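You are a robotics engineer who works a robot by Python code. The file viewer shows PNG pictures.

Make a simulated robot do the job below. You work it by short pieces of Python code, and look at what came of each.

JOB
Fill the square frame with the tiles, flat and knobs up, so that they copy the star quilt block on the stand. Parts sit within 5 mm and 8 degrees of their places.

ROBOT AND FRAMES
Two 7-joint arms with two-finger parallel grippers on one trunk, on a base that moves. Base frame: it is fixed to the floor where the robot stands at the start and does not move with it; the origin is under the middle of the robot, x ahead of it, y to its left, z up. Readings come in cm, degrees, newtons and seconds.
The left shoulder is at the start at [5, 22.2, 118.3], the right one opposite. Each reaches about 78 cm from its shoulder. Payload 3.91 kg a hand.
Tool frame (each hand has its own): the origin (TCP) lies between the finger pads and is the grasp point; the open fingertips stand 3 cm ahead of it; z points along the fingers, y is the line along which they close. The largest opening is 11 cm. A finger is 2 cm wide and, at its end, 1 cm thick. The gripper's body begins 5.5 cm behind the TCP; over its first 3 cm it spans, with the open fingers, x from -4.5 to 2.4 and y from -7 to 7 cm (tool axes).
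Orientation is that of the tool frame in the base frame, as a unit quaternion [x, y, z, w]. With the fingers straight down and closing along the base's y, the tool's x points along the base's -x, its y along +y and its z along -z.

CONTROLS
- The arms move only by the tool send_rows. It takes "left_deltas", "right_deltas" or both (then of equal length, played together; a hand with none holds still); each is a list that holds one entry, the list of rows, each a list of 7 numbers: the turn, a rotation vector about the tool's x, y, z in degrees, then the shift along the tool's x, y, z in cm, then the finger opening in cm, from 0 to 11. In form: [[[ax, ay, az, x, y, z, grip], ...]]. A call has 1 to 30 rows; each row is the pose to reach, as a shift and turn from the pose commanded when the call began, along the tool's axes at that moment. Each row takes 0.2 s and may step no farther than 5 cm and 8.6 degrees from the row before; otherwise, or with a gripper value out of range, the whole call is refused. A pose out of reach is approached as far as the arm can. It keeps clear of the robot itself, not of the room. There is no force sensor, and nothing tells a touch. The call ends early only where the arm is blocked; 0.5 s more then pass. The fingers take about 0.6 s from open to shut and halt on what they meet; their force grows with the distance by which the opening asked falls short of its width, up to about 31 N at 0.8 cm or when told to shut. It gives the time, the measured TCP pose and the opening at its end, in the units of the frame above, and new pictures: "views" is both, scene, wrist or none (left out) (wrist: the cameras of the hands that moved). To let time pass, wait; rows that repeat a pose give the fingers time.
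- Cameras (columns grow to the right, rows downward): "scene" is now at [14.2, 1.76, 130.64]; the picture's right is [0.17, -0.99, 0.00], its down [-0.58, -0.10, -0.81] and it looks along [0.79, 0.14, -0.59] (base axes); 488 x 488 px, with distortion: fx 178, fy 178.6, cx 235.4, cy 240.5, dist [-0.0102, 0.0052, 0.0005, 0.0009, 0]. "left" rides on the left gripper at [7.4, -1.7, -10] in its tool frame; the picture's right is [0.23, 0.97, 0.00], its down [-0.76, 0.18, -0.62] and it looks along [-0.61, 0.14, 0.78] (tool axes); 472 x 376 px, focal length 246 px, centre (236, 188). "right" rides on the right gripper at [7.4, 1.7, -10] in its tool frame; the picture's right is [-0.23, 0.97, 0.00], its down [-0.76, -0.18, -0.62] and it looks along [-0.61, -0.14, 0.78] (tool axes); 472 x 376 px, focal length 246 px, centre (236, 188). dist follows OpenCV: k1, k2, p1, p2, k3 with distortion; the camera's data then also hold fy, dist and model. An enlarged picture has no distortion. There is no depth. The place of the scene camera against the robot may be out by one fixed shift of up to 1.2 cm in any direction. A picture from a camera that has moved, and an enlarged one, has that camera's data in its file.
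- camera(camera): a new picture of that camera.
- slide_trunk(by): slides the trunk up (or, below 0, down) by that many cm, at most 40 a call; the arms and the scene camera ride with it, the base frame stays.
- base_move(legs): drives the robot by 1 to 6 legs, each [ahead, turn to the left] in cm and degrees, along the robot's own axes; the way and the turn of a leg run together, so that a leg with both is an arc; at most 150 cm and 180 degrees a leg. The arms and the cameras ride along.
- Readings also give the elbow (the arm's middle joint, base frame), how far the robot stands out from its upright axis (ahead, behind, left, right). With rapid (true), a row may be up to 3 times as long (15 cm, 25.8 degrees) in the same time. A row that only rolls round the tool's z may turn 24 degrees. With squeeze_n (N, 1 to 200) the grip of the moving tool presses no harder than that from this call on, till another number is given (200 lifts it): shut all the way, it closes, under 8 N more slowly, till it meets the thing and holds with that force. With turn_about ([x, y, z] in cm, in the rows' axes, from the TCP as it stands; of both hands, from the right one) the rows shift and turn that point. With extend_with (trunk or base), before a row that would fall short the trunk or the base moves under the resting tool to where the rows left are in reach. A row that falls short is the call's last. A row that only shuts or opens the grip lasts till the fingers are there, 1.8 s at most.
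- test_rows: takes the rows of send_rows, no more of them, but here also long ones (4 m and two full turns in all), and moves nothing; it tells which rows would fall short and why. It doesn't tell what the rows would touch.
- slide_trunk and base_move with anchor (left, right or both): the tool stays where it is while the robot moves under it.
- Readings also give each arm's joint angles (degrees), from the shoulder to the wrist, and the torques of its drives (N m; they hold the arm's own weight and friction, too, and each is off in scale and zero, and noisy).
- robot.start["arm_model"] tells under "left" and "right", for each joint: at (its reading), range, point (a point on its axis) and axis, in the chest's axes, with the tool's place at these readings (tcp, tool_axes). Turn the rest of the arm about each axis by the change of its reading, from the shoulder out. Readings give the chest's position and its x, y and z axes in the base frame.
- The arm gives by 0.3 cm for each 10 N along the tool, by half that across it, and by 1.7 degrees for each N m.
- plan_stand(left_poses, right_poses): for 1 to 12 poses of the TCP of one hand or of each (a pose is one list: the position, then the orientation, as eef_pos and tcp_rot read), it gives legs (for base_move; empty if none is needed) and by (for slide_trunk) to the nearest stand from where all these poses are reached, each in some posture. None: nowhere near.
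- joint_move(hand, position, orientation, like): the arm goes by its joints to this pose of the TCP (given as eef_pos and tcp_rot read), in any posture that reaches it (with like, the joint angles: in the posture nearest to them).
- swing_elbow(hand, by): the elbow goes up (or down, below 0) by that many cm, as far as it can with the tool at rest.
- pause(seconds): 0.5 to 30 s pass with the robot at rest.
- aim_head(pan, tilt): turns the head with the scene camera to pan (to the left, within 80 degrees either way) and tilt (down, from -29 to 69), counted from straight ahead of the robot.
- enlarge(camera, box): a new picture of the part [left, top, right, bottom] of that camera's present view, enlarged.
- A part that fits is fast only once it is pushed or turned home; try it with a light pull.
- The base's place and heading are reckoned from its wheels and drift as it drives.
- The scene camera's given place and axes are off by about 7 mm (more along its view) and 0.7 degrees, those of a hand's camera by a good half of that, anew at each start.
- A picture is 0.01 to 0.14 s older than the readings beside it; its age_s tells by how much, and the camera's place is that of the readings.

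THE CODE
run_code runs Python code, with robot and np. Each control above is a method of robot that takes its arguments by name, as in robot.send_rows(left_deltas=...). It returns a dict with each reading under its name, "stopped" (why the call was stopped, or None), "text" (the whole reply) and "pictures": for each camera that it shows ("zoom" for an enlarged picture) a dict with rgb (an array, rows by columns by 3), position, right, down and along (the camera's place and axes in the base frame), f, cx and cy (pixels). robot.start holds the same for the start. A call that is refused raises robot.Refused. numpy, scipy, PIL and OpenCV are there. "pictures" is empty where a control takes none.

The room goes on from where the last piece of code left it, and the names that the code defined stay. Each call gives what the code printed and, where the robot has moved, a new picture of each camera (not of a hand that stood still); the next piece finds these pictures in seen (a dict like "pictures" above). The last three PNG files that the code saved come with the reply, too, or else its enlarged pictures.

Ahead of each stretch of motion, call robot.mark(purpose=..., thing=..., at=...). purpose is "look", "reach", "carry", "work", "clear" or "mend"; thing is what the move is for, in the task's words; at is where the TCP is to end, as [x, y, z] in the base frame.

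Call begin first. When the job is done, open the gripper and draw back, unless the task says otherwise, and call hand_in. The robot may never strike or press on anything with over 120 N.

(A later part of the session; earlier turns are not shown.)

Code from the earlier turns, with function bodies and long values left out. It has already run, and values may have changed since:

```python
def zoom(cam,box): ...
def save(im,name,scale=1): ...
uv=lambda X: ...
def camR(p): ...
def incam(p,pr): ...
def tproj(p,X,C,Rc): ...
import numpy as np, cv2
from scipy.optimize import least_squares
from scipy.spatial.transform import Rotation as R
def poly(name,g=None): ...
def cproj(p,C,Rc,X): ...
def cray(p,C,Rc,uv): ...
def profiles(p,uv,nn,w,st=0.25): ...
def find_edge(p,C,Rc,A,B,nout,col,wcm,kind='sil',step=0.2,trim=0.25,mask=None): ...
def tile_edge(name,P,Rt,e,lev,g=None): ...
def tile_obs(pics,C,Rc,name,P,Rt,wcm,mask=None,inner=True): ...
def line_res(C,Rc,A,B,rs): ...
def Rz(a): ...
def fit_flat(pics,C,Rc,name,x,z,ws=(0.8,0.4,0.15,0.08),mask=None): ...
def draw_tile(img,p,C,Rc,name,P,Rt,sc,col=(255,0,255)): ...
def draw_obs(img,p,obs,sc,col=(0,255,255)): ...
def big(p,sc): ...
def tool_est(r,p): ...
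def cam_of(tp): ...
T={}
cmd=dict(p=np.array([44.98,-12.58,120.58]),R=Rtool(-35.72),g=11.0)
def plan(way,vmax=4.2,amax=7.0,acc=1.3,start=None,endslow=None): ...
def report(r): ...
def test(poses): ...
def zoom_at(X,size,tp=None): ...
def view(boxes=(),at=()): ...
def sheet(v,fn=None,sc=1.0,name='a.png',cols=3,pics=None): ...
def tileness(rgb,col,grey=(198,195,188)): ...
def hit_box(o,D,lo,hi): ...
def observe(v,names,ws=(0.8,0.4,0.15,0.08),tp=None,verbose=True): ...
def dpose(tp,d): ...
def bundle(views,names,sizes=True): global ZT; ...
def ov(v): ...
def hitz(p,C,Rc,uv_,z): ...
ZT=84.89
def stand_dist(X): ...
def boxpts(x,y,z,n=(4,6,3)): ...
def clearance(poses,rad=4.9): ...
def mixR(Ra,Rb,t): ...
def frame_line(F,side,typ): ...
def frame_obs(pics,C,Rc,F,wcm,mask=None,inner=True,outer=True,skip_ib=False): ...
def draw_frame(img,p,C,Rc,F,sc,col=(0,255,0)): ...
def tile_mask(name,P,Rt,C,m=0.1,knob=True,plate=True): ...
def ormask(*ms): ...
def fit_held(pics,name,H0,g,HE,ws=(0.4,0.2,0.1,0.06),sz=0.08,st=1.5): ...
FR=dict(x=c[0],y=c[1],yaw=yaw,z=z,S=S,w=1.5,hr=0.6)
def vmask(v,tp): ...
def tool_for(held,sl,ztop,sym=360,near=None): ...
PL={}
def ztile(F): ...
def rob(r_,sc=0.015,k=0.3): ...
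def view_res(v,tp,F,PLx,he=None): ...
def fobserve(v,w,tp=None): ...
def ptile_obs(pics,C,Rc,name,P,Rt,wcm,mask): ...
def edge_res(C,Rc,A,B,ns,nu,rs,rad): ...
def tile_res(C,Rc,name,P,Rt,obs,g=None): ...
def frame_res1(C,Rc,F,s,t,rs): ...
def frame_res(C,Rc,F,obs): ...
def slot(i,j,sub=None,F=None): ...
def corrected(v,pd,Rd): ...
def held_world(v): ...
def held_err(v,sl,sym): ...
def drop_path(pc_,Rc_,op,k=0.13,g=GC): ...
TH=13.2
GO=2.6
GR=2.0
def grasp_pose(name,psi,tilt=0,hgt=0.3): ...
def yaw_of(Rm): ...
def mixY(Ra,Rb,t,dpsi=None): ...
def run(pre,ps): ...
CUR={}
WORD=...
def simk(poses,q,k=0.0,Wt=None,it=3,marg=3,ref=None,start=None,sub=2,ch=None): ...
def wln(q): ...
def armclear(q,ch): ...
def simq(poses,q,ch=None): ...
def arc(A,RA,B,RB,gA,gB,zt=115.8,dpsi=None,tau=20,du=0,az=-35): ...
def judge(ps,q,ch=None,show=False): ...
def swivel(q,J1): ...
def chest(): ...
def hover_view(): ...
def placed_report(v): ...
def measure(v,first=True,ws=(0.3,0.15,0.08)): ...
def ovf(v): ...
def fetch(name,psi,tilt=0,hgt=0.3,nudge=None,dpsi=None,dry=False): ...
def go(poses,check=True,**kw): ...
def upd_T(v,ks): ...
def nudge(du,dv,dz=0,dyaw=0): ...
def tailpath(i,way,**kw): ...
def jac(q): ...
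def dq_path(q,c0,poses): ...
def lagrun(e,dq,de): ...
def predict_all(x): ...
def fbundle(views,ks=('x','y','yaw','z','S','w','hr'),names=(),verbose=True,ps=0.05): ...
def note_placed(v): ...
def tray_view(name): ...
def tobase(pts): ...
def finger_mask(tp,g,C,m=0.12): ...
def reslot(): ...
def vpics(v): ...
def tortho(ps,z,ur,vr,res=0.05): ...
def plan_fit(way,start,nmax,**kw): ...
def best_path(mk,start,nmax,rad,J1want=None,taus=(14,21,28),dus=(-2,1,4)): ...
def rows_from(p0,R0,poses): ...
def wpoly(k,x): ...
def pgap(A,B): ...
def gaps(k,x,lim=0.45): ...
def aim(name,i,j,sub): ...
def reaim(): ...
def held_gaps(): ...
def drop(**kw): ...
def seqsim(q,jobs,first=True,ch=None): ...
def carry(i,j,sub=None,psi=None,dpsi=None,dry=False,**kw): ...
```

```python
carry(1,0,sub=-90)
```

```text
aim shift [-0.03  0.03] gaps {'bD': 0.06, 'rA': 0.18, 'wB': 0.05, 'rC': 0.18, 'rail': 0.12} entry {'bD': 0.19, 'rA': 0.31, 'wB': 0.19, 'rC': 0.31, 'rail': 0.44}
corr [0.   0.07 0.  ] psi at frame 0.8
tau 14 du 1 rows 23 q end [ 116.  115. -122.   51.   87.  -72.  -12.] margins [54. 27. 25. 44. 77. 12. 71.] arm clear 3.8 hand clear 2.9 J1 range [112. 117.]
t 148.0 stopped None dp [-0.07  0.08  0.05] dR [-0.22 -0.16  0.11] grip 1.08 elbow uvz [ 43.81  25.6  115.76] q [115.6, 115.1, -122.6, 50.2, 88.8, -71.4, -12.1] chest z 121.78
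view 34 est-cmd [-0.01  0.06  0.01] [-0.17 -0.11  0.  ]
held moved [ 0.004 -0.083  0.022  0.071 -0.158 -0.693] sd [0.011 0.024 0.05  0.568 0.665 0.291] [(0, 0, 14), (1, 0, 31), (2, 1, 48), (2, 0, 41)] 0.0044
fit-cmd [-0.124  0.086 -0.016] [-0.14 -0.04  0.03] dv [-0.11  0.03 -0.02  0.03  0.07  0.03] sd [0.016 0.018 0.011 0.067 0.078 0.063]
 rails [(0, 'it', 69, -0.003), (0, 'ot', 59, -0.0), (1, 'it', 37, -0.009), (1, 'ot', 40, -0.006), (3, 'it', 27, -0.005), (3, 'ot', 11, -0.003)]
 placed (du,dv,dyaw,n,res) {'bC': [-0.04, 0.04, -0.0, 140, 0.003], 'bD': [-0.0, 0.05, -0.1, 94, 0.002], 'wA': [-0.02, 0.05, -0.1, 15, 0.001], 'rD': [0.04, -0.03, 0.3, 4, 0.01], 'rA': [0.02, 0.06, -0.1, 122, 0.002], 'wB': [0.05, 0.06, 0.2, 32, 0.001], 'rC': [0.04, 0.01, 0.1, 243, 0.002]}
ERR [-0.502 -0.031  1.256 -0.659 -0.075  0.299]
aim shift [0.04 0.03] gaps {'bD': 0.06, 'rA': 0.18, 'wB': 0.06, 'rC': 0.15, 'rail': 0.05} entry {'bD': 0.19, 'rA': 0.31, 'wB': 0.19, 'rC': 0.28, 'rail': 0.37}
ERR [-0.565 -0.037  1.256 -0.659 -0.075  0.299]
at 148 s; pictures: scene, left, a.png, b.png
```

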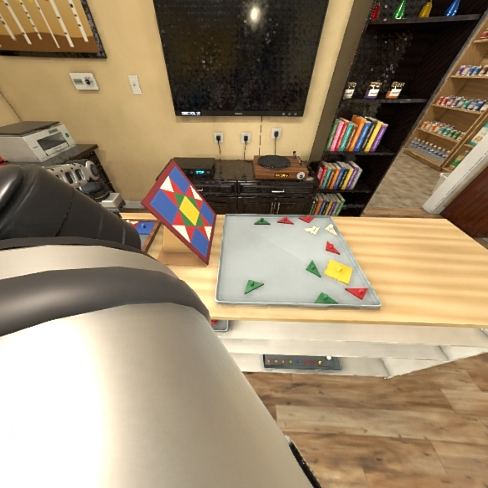

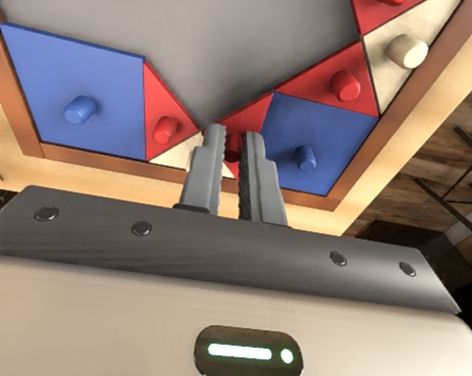

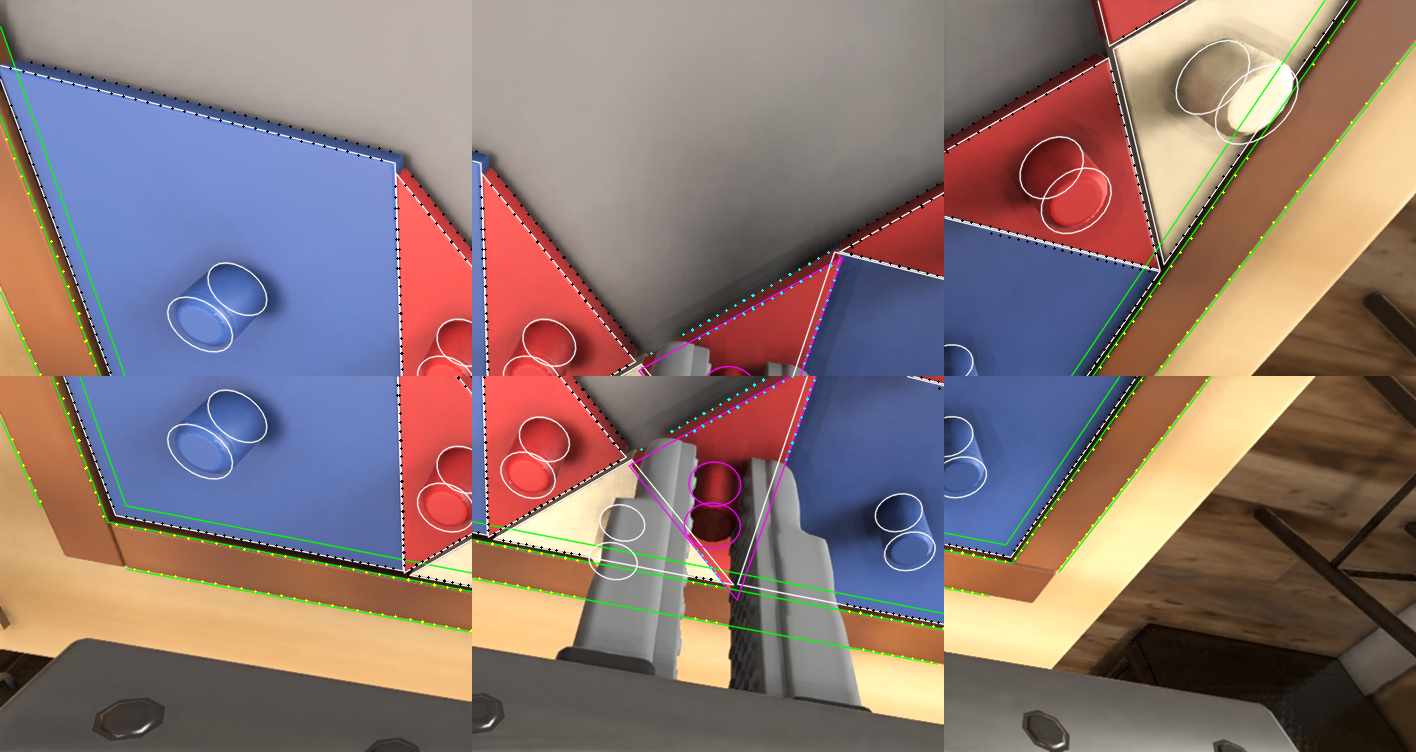

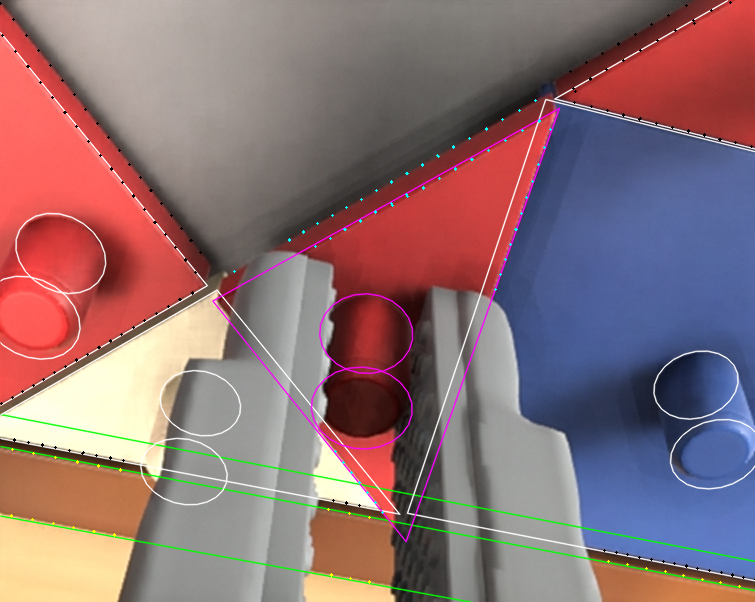

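```python
drop(dz=-0.04,extra=(0.03,0.04,0))
```

```text
drop [ 0.57  0.2  -1.3 ] [0.27 0.15 0.66]
t 149.3 stopped None dp [-0.1  -0.06  0.09] dR [-0.08 -0.14  0.04] grip 1.08 elbow uvz [ 44.76  25.28 115.38] q [119.1, 113.6, -127.7, 47.2, 89.7, -69.5, -12.3] chest z 121.78
view 35 est-cmd [-0.08 -0.09  0.05] [-0.05 -0.1  -0.02]
held moved [ 0.003  0.009  0.    -0.02  -0.014  0.025] sd [0.008 0.013 0.019 0.277 0.296 0.208] [(0, 0, 14), (1, 0, 31), (2, 1, 48), (2, 0, 44)] 0.0024
fit-cmd [-0.182 -0.078  0.11 ] [ 0.04 -0.05 -0.03] dv [-0.1   0.02  0.06  0.08  0.05 -0.01] sd [0.016 0.019 0.013 0.066 0.08  0.068]
 rails [(0, 'it', 62, -0.004), (0, 'ot', 56, -0.0), (1, 'it', 35, -0.009), (1, 'ot', 35, -0.006), (3, 'it', 17, 0.002)]
 placed (du,dv,dyaw,n,res) {'bC': [-0.03, 0.05, 0.0, 117, 0.002], 'bD': [-0.01, 0.05, -0.1, 116, 0.003], 'wA': [-0.02, 0.04, -0.1, 13, 0.001], 'rA': [0.01, 0.06, -0.1, 117, 0.001], 'wB': [0.05, 0.06, 0.0, 35, 0.001], 'rC': [0.04, 0.01, 0.2, 200, 0.003]}
ERR [-0.054 -0.099  0.087 -0.035 -0.031 -0.148]
gaps now {'bD': 0.17, 'rA': 0.27, 'wB': 0.04, 'rC': 0.11, 'rail': 0.11}
at 149 s; pictures: scene, left, a.png
```

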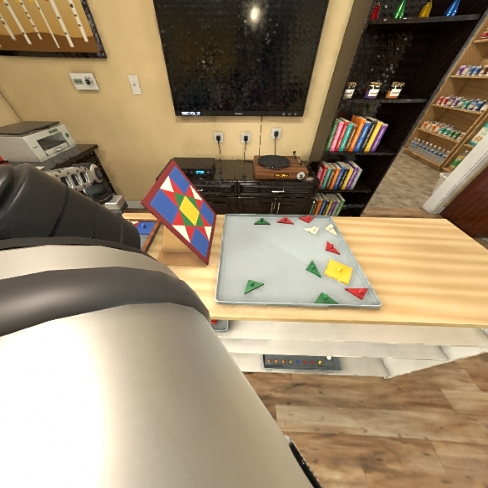

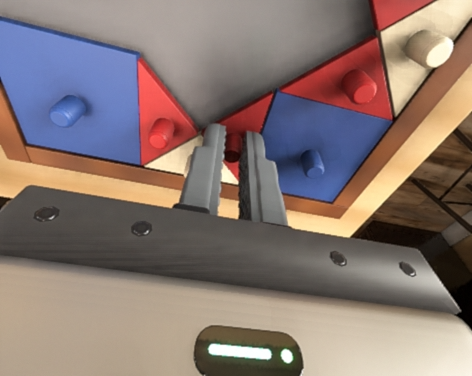

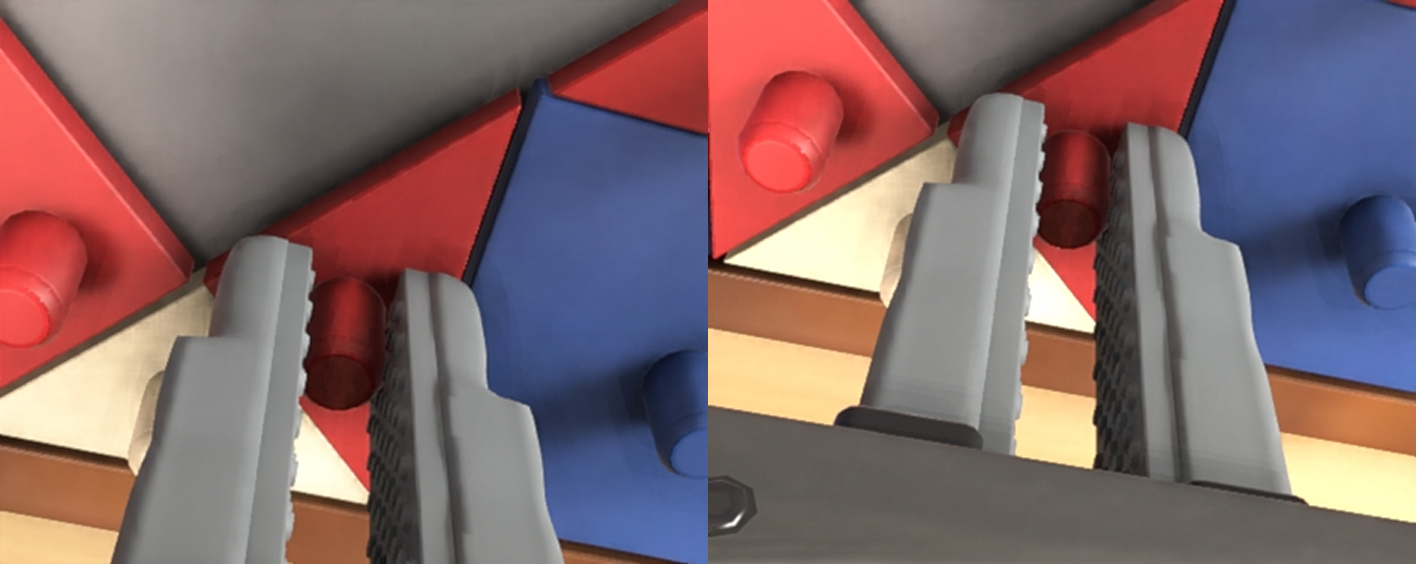

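```python
fetch('gA',30.5,nudge=(0.07,0.16,-0.06),dus=(-2,1,4,6))
```

```text
Traceback (most recent call last):
  File "code66", line 1, in <module>
    fetch('gA',30.5,nudge=(0.07,0.16,-0.06),dus=(-2,1,4,6))
    ~~~~~^^^^^^^^^^^^^^^^^^^^^^^^^^^^^^^^^^^^^^^^^^^^^^^^^^
TypeError: fetch() got an unexpected keyword argument 'dus'
at 149 s; pictures: none, as the robot has not moved
```

```python
def fetch(name,psi,tilt=0,hgt=0.3,nudge=None,dpsi=None,dry=False,**kw):
    A,RA=grasp_pose(name,psi,tilt,hgt); nd=Rz(FR['yaw'])@np.array(nudge,float) if nudge is not None else np.zeros(3)
    B=cmd['p']+nd; RB=cmd['R']; v=CUR['v']; old=CUR['name']
    pre=([(B,RB,cmd['g'])] if nudge is not None else [])+[(B,RB,GR)]
    ps=best_path(lambda tau,du:arc(A,RA,B,RB,GO,GR,dpsi=dpsi,tau=tau,du=du)[::-1]+[(A,RA,GO)],dict(p=B,R=RB,g=GR),30-len(pre),0,**kw)
    if dry: print(test(ps[-30:])); return
    robot.mark(purpose='reach',thing=WORD[name[0]],at=A.tolist())
    run(pre,ps)
    note_placed(v); PL[old][:2]+=0.5*nd[:2]
    CUR.clear(); CUR.update(name=name,psi=psi,tilt=tilt,hgt=hgt); CUR['v']=tray_view(name)
fetch('gA',30.5,nudge=(0.07,0.16,-0.06),dus=(1,4,6))
```

```text
tau 28 du 1 rows 26 q end [  74.   68. -104.  125.   67.  -70.  141.] margins [51. 25. 20. 11. 74. 23. 31.] arm clear 3.3 hand clear 4.1 J1 range [71. 76.]
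t 155.6 stopped None dp [-0.05 -0.03 -0.06] dR [ 0.    0.   -0.16] grip 2.49 elbow uvz [ 57.23   8.61 117.88] q [74.0, 68.1, -104.4, 125.2, 67.2, -70.3, 141.3] chest z 121.76
view 36 est-cmd [-0.04 -0.08 -0.08] [-0.01  0.01 -0.17]
dv [ 0.02 -0.02 -0.    0.   -0.01  0.  ] {'gA': [-0.01, 0.01, -0.07]}
tile in tool [-0.084  0.08   3.214]
at 156 s; pictures: scene, left, a.png
```

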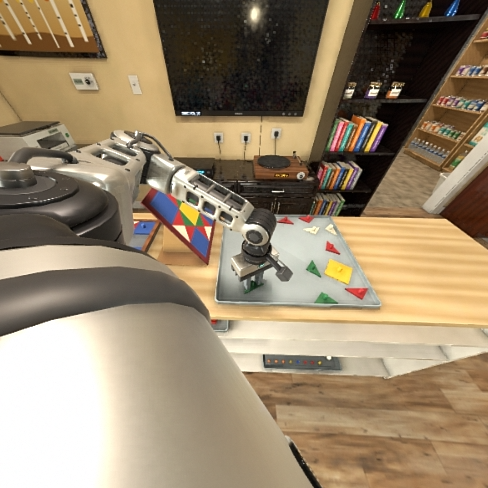

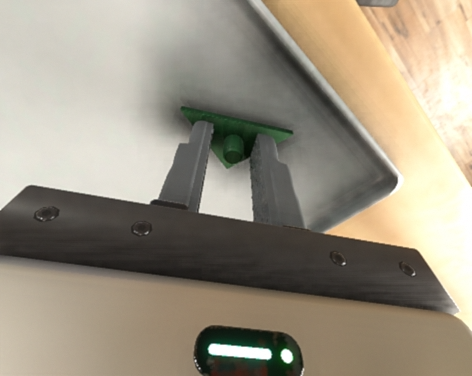

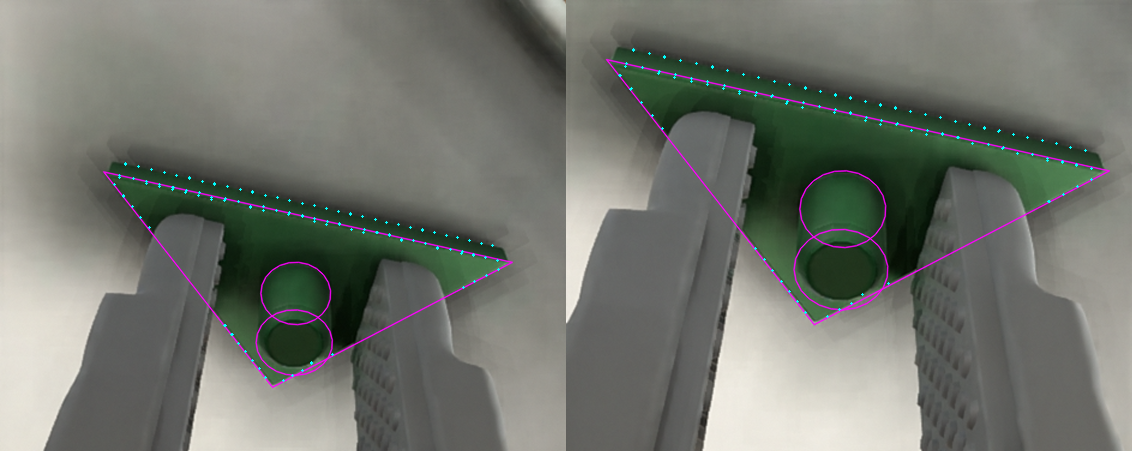

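```python
carry(0,1,sub=90,dus=(1,4,6))
```

```text
aim shift [0.07 0.01] gaps {'bD': 0.06, 'bA': 0.25, 'wA': 0.14, 'rD': 0.08, 'rA': 0.09, 'rF': 0.1} entry {'bD': 0.21, 'bA': 0.3, 'wA': 0.31, 'rD': 0.25, 'rA': 0.26, 'rF': 0.24}
corr [0.   0.08 0.  ] psi at frame 90.7
tau 28 du 1 rows 26 q end [ 115.  125. -114.   59.   80.  -80.   77.] margins [55. 17. 33. 11. 72. 16. 31.] arm clear 3.6 hand clear 3.1 J1 range [114. 118.]
t 161.9 stopped None dp [-0.1  -0.12 -0.12] dR [ 0.26 -0.05 -0.1 ] grip 1.09 elbow uvz [ 38.81  27.55 114.36] q [113.9, 125.8, -113.6, 59.5, 79.8, -79.7, 77.2] chest z 121.42
view 37 est-cmd [-0.06  0.01 -0.12] [ 0.33 -0.06 -0.09]
held moved [-0.001  0.005 -0.018 -0.036  0.124 -0.492] sd [0.017 0.013 0.037 0.688 0.604 0.312] [(0, 0, 16), (1, 1, 93), (1, 0, 93), (2, 0, 26)] 0.002
fit-cmd [-0.068 -0.125 -0.091] [ 0.24 -0.03 -0.04] dv [-0.   -0.13  0.03 -0.08  0.03  0.05] sd [0.017 0.017 0.008 0.073 0.075 0.061]
 rails [(0, 'it', 37, 0.012), (0, 'ot', 36, 0.003), (1, 'it', 33, -0.001), (2, 'ib', 24, 0.003), (2, 'it', 41, -0.007), (2, 'ot', 41, -0.006)]
 placed (du,dv,dyaw,n,res) {'bB': [-0.02, 0.06, -0.0, 6, 0.005], 'bD': [-0.02, 0.05, -0.2, 122, 0.001], 'bA': [-0.05, 0.02, -0.1, 201, 0.003], 'wA': [-0.02, 0.04, -0.1, 7, 0.007], 'rD': [0.01, -0.02, 0.1, 24, 0.003], 'rA': [0.03, 0.07, -0.7, 76, 0.009], 'wB': [0.05, 0.06, 0.0, 11, 0.01], 'rC': [0.04, 0.01, 0.2, 4, 0.007], 'rF': [0.05, 0.01, -0.2, 155, 0.003]}
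ERR [-0.095 -0.333  1.142 -0.53  -0.123 -0.105]
aim shift [0.05 0.03] gaps {'bD': 0.06, 'bA': 0.25, 'wA': 0.11, 'rD': 0.09, 'rA': 0.07, 'rF': 0.1} entry {'bD': 0.2, 'bA': 0.3, 'wA': 0.28, 'rD': 0.26, 'rA': 0.24, 'rF': 0.27}
ERR [-0.073 -0.354  1.142 -0.53  -0.123 -0.105]
at 162 s; pictures: scene, left, a.png, b.png
```

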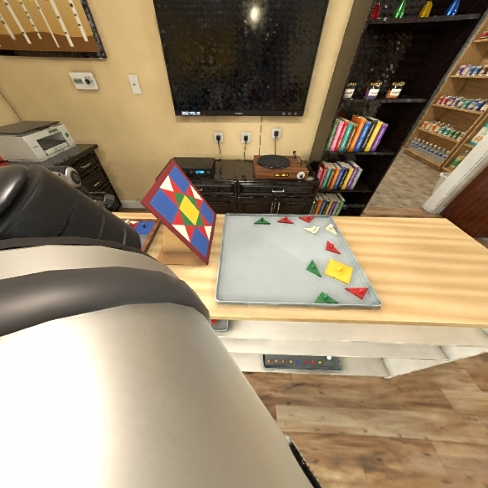

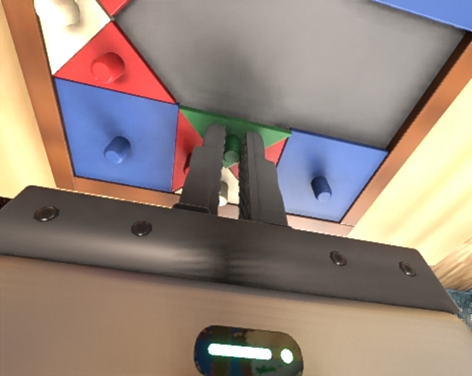

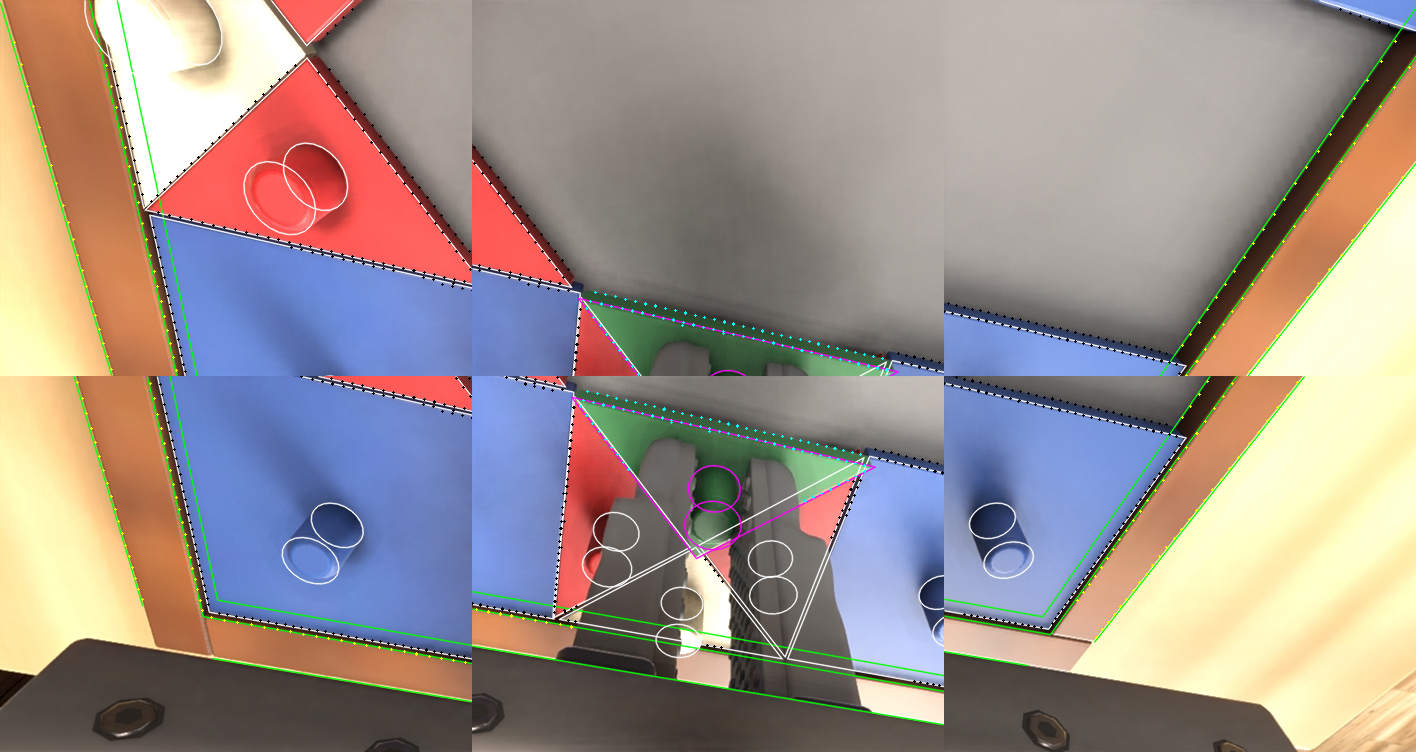

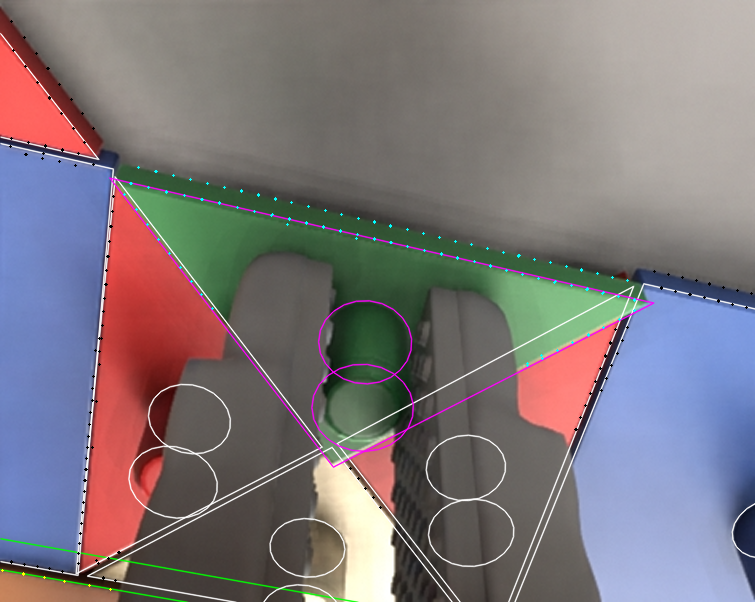

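```python
drop(dz=-0.04,extra=(-0.01,0.04,0))
```

```text
drop [-0.03  0.41 -1.18] [-0.13  0.09  0.53]
t 163.1 stopped None dp [-0.07 -0.13 -0.03] dR [ 0.14 -0.09 -0.05] grip 1.09 elbow uvz [ 39.28  27.73 114.04] q [116.0, 124.9, -116.1, 56.3, 80.2, -78.4, 75.9] chest z 121.42
view 38 est-cmd [-0.05 -0.14 -0.08] [ 0.21 -0.11 -0.09]
held moved [-0.005 -0.003  0.002  0.01   0.027 -0.679] sd [0.009 0.013 0.018 0.298 0.289 0.177] [(0, 0, 14), (1, 1, 93), (1, 0, 92), (2, 0, 26)] 0.0012
fit-cmd [ 0.064 -0.161  0.008] [ 0.18 -0.14 -0.08] dv [ 0.11 -0.02  0.09 -0.03 -0.03  0.01] sd [0.016 0.022 0.008 0.072 0.073 0.074]
 rails [(0, 'it', 36, 0.014), (0, 'ot', 30, 0.0), (1, 'it', 28, -0.0), (2, 'ib', 21, 0.005), (2, 'it', 37, -0.007), (2, 'ot', 37, -0.003)]
 placed (du,dv,dyaw,n,res) {'bD': [-0.02, 0.05, -0.1, 147, 0.001], 'bA': [-0.06, 0.01, -0.1, 195, 0.003], 'rD': [0.01, -0.01, 0.1, 55, 0.003], 'rA': [0.02, 0.06, -0.8, 67, 0.011], 'wB': [0.05, 0.06, 0.0, 11, 0.012], 'rF': [0.05, 0.01, -0.2, 152, 0.003]}
ERR [ 0.117 -0.036  0.061 -0.718 -0.085  0.121]
gaps now {'bD': 0.02, 'bA': 0.36, 'wA': 0.24, 'rD': 0.17, 'rA': 0.04, 'rF': 0.09}
at 163 s; pictures: scene, left, a.png
```

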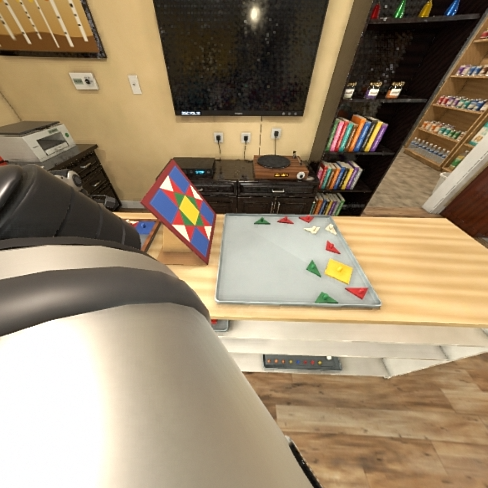

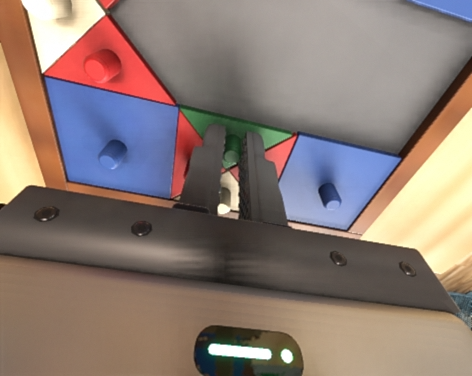

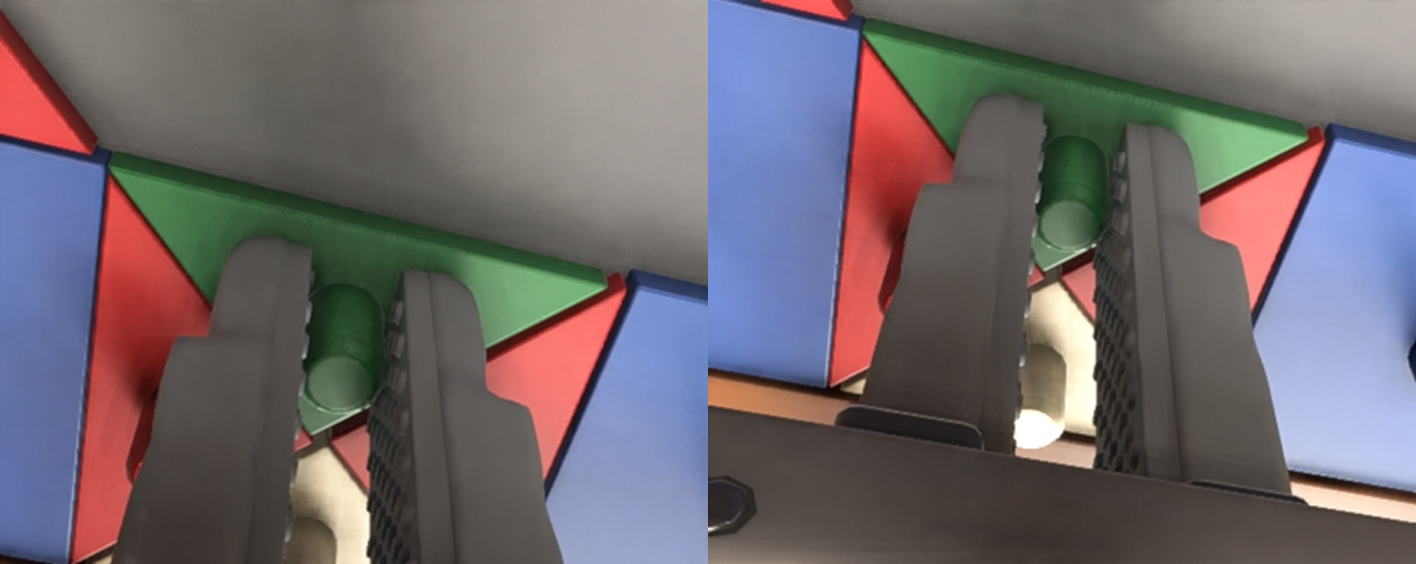

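```python
fetch('gB',3.5,nudge=(-0.13,0.04,-0.04))
```

```text
tau 21 du 1 rows 28 q end [ 73.  30. -94.  93.  74. -79. 117.] margins [56. 17. 33. 18. 70. 12. 46.] arm clear 7.5 hand clear 4.0 J1 range [71. 75.]
t 169.5 stopped None dp [-0.25 -0.1   0.04] dR [0.   0.   0.21] grip 2.59 elbow uvz [ 55.45 -10.21 112.72] q [71.0, 29.8, -91.2, 92.8, 72.8, -80.5, 117.2] chest z 121.37
view 39 est-cmd [-0.15 -0.05 -0.01] [ 0.02 -0.03  0.13]
dv [-0.02  0.04 -0.01  0.02  0.01  0.01] {'gB': [0.02, -0.04, -0.6], 'rB': [0.0, 0.01, 0.13]}
tile in tool [-0.174 -0.084  3.282]
at 170 s; pictures: scene, left, a.png
```

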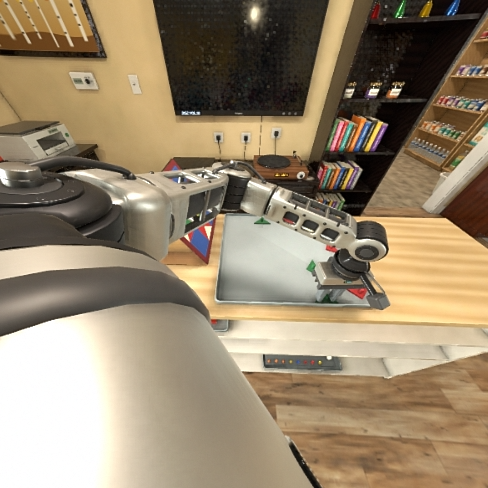

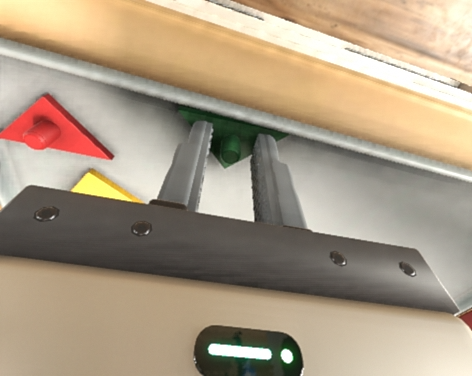

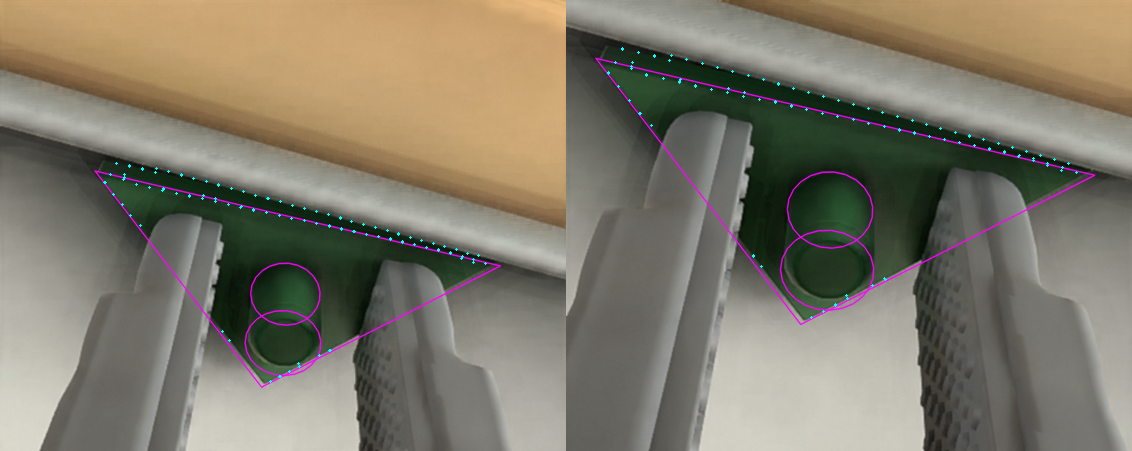

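```python
carry(1,0,sub=0)
```

```text
aim shift [0.01 0.02] gaps {'bC': 0.11, 'bD': 0.18, 'rA': 0.14, 'wB': 0.11, 'rC': 0.12, 'rF': 0.12, 'gA': 0.15} entry {'bC': 0.18, 'bD': 0.24, 'rA': 0.26, 'wB': 0.28, 'rC': 0.29, 'rF': 0.29, 'gA': 0.15}
corr [ 0.   -0.08  0.  ] psi at frame 1.5
tau 21 du 1 rows 27 q end [ 107.  115. -120.   57.   92.  -74.   -6.] margins [63. 26. 27. 20. 71. 16. 54.] arm clear 7.1 hand clear 3.0 J1 range [104. 110.]
t 176.3 stopped None dp [-0.09 -0.04  0.08] dR [-0.01 -0.21 -0.1 ] grip 1.08 elbow uvz [ 42.88  26.3  117.7 ] q [107.0, 114.9, -120.9, 56.8, 92.6, -73.0, -6.1] chest z 121.64
view 40 est-cmd [-0.07  0.    0.02] [-0.04 -0.27 -0.1 ]
held moved [-0.089  0.006  0.015  0.007  0.334  0.656] sd [0.016 0.013 0.036 0.687 0.582 0.311] [(0, 0, 20), (1, 1, 93), (1, 0, 93), (2, 0, 26)] 0.0021
fit-cmd [-0.101  0.093  0.089] [ 0.06 -0.26 -0.03] dv [-0.03  0.09  0.07  0.1   0.01  0.07] sd [0.015 0.017 0.008 0.073 0.067 0.058]
 rails [(0, 'it', 54, -0.001), (0, 'ot', 17, -0.008), (1, 'it', 43, -0.006), (1, 'ot', 42, -0.007), (3, 'ib', 10, 0.012), (3, 'it', 39, 0.01), (3, 'ot', 38, 0.003)]
 placed (du,dv,dyaw,n,res) {'bC': [-0.04, 0.03, -0.0, 193, 0.003], 'bD': [0.02, 0.05, -0.1, 100, 0.005], 'bA': [-0.06, 0.01, -0.1, 7, 0.006], 'wA': [-0.01, 0.05, -0.1, 37, 0.001], 'rD': [-0.01, -0.0, 0.5, 41, 0.008], 'rA': [-0.0, 0.06, -0.3, 97, 0.001], 'wB': [0.05, 0.06, 0.0, 8, 0.007], 'rC': [0.05, -0.0, 0.1, 77, 0.002], 'rF': [0.13, -0.0, -0.3, 28, 0.006], 'gA': [0.15, 0.02, -0.5, 152, 0.008]}
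ERR [-0.39   0.121  1.354  0.622  0.069 -0.005]
aim shift [0.04 0.03] gaps {'bC': 0.14, 'bD': 0.17, 'rA': 0.16, 'wB': 0.08, 'rC': 0.13, 'rF': 0.13, 'gA': 0.15} entry {'bC': 0.18, 'bD': 0.24, 'rA': 0.25, 'wB': 0.25, 'rC': 0.3, 'rF': 0.3, 'gA': 0.15}
ERR [-0.411  0.104  1.354  0.622  0.069 -0.005]
at 176 s; pictures: scene, left, a.png, b.png
```

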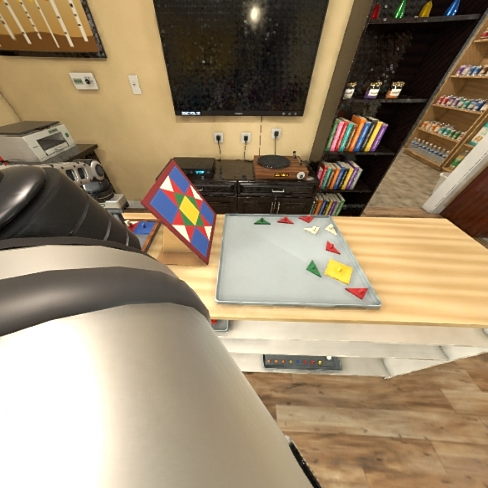

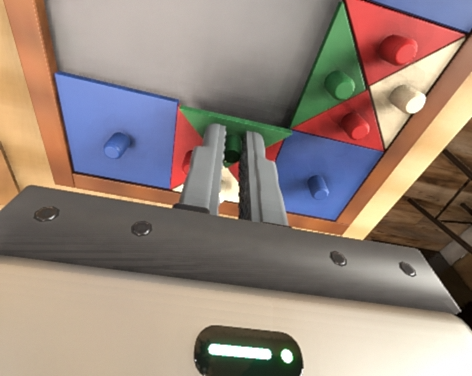

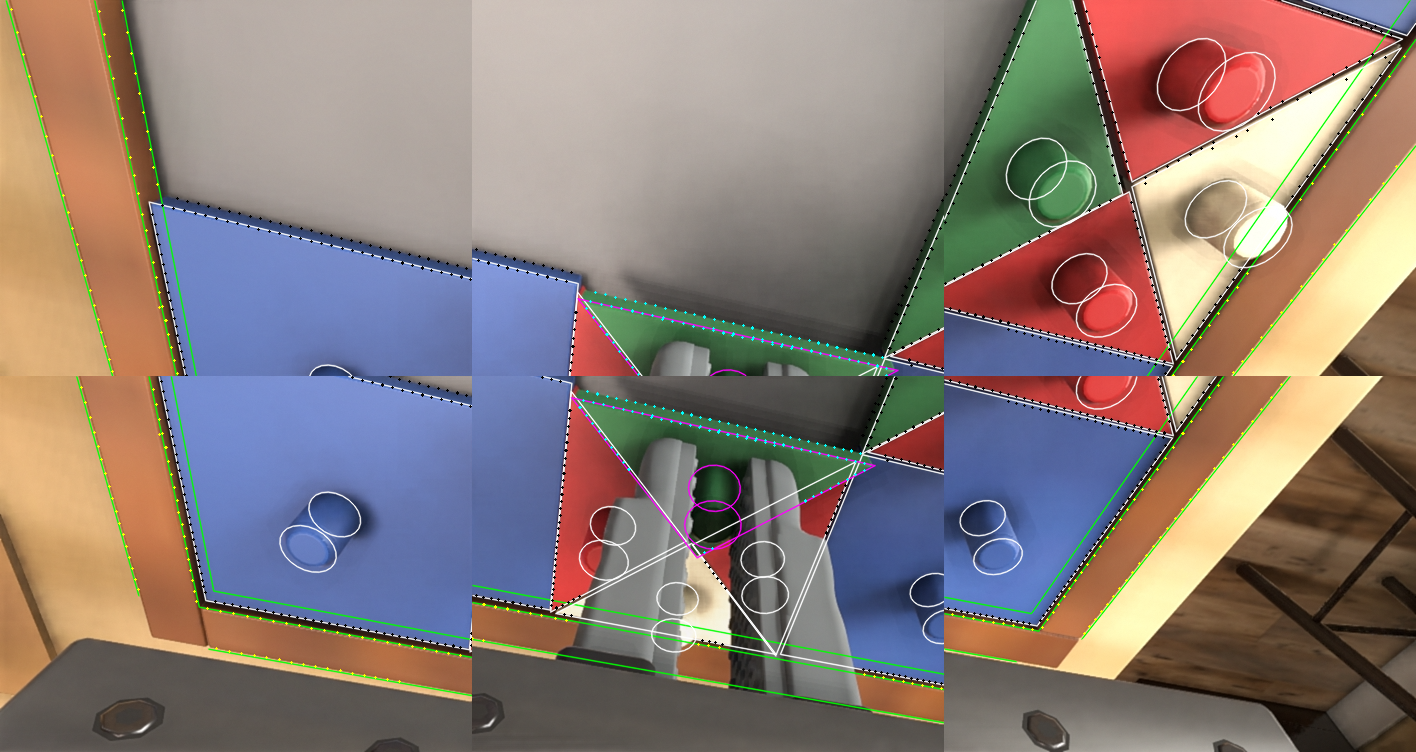

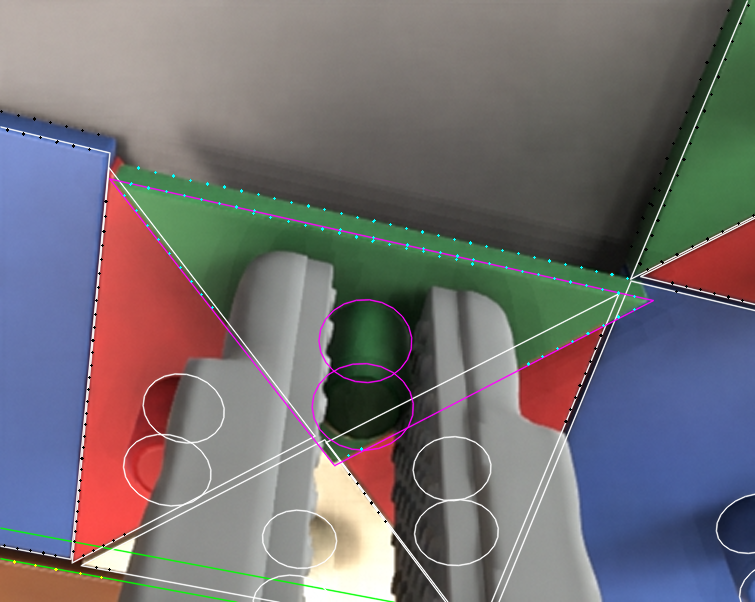

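```python
drop(dz=-0.04,extra=(0.07,0.0,0))
```

```text
drop [ 0.49  0.02 -1.39] [ 0.01 -0.07 -0.62]
t 177.7 stopped None dp [-0.08  0.05  0.13] dR [-0.12 -0.27  0.07] grip 1.08 elbow uvz [ 44.33  25.71 116.91] q [110.1, 113.1, -126.2, 53.9, 94.2, -71.0, -7.5] chest z 121.64
view 41 est-cmd [-0.12 -0.01  0.1 ] [-0.07 -0.22 -0.03]
held moved [ 0.     0.003  0.001  0.011  0.001 -0.009] sd [0.009 0.015 0.019 0.299 0.283 0.176] [(0, 0, 20), (1, 1, 93), (1, 0, 93), (2, 0, 25)] 0.0015
fit-cmd [-0.079 -0.026  0.165] [ 0.01 -0.19  0.02] dv [ 0.04 -0.02  0.06  0.08  0.04  0.06] sd [0.018 0.017 0.009 0.074 0.072 0.073]
 rails [(0, 'it', 49, 0.003), (1, 'it', 36, -0.007), (1, 'ot', 35, -0.006), (3, 'ib', 9, 0.018), (3, 'it', 37, 0.012), (3, 'ot', 29, 0.002)]
 placed (du,dv,dyaw,n,res) {'bC': [-0.06, 0.03, -0.0, 190, 0.004], 'bD': [0.01, 0.06, -0.1, 107, 0.004], 'wA': [-0.01, 0.05, -0.1, 27, 0.001], 'rD': [-0.0, -0.01, 0.2, 24, 0.009], 'rA': [-0.02, 0.07, -0.4, 94, 0.002], 'wB': [0.05, 0.06, 0.0, 4, 0.021], 'rC': [0.05, -0.01, -0.0, 80, 0.003], 'rF': [0.06, 0.01, -0.2, 58, 0.002], 'gA': [0.14, 0.03, -0.6, 126, 0.006]}
ERR [ 0.059 -0.119  0.038  0.048  0.082  0.021]
gaps now {'bC': 0.02, 'bD': 0.29, 'rA': 0.24, 'wB': 0.12, 'rC': 0.01, 'rF': 0.14, 'gA': 0.27}
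at 178 s; pictures: scene, left, a.png
```

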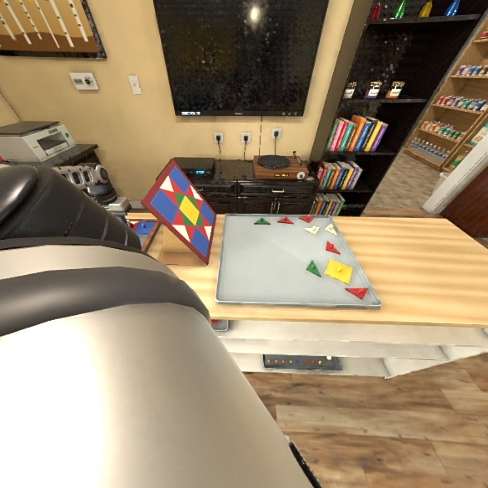

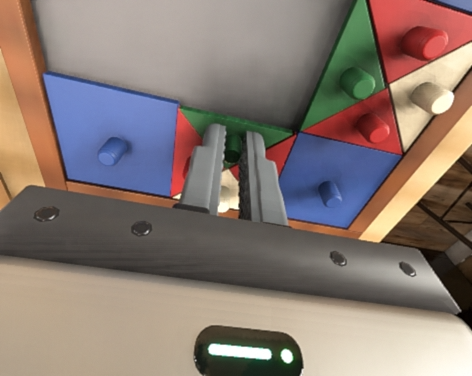

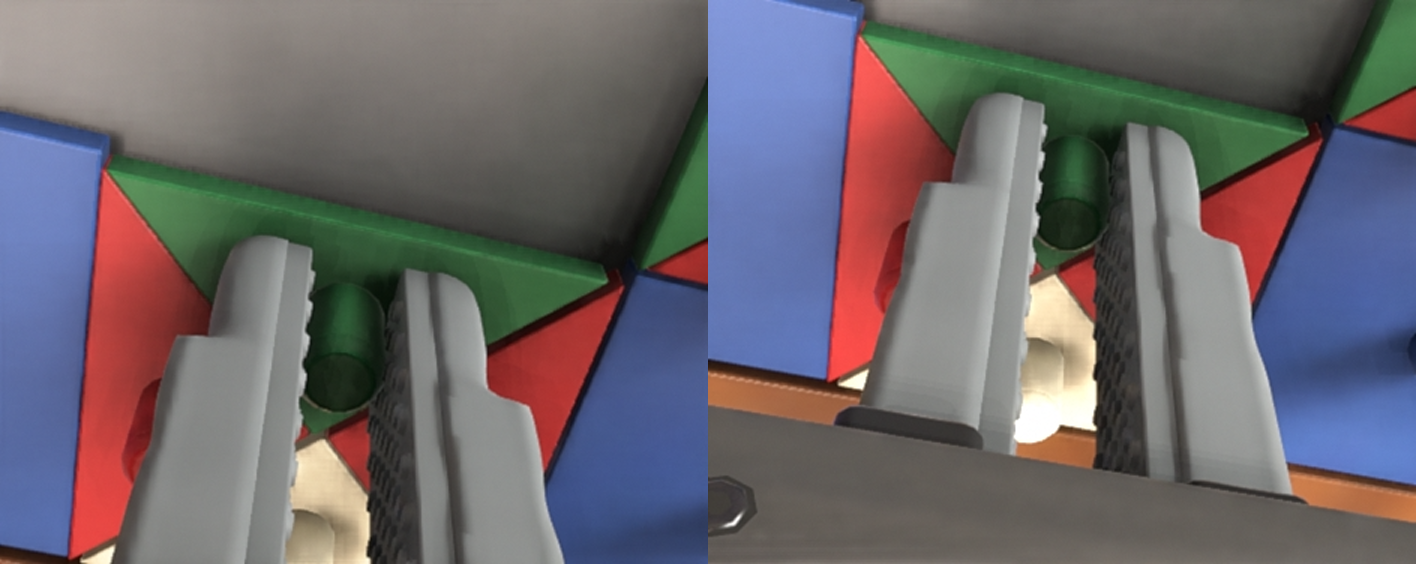

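```python
SZ=[zoom('scene',b) for b in ([250,200,330,280],[280,200,360,280],[295,240,375,320])]
def scene_fit(SZ,known,unknown):
    p=SZ[0]; tp=(np.array(p['position']),R.from_matrix(camR(p)).as_matrix()); d=np.zeros(6)
    for ws in ((1.2,0.8,0.4,0.2),(0.3,0.15),(0.2,0.12)):
        C,Rc=dpose(tp,d); ob={k:fit_flat(SZ,C,Rc,k,T[k],ZT,ws=ws)[1] for k in known}
        d=least_squares(lambda d:np.concatenate([d/[1,1,1,1,1,1]]+[rob(tile_res(*dpose(tp,d),k,np.r_[T[k][:2],ZT],Rz(T[k][2]),o),0.04) for k,o in ob.items()]),d).x
    C,Rc=dpose(tp,d); print('scene cam',d.round(2)); out={}
    for k in known+unknown:
        x,o,res=fit_flat(SZ,C,Rc,k,T[k],ZT,ws=(1.0,0.6,0.3,0.15) if k in unknown else (0.3,0.15)); out[k]=x; ob[k]=o
        print(k,uv(np.r_[x[:2],0])[:2],round(x[2]-TH,1),(x-T[k]).round(2),len(res),np.median(np.abs(res)).round(3))
    ims=[]
    for p in SZ:
        im=big(p,1.3)
        for k,x in out.items(): draw_tile(im,p,C,Rc,k,np.r_[x[:2],ZT],Rz(x[2]),1.3)
        ims.append(im)
    save(np.hstack(ims),'a.png'); return out
o=scene_fit(SZ,['gD','rG','gC','y','rE','rB'],['wC','wD','rH'])
```

```text
scene cam [ 0.3  -0.35 -1.72  0.21 -0.34 -0.68]
gD [ 79.53 -21.76] 0.9 [ 0.05 -0.07 -0.14] 98 0.011
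rG [ 80.58 -31.55] -7.8 [-0.02  0.05 -0.11] 171 0.01
gC [ 56.37 -36.23] 98.4 [ 0.01  0.   -0.05] 282 0.008
y [ 55.71 -44.24] -122.0 [ 0.   -0.01 -0.03] 322 0.016
rE [ 65.5  -44.97] 110.6 [ 0.   -0.   -0.05] 210 0.006
rB [ 48.31 -47.19] -177.5 [-0.01  0.01 -0.14] 94 0.002
wC [ 74.64 -41.57] -171.6 [ 0.46 -0.54 -0.89] 176 0.029
wD [ 75.93 -48.37] 90.3 [0.16 0.41 1.17] 117 0.008
rH [ 81.64 -40.92] -176.1 [0.2  0.28 0.62] 176 0.01
at 178 s; pictures: a.png
```

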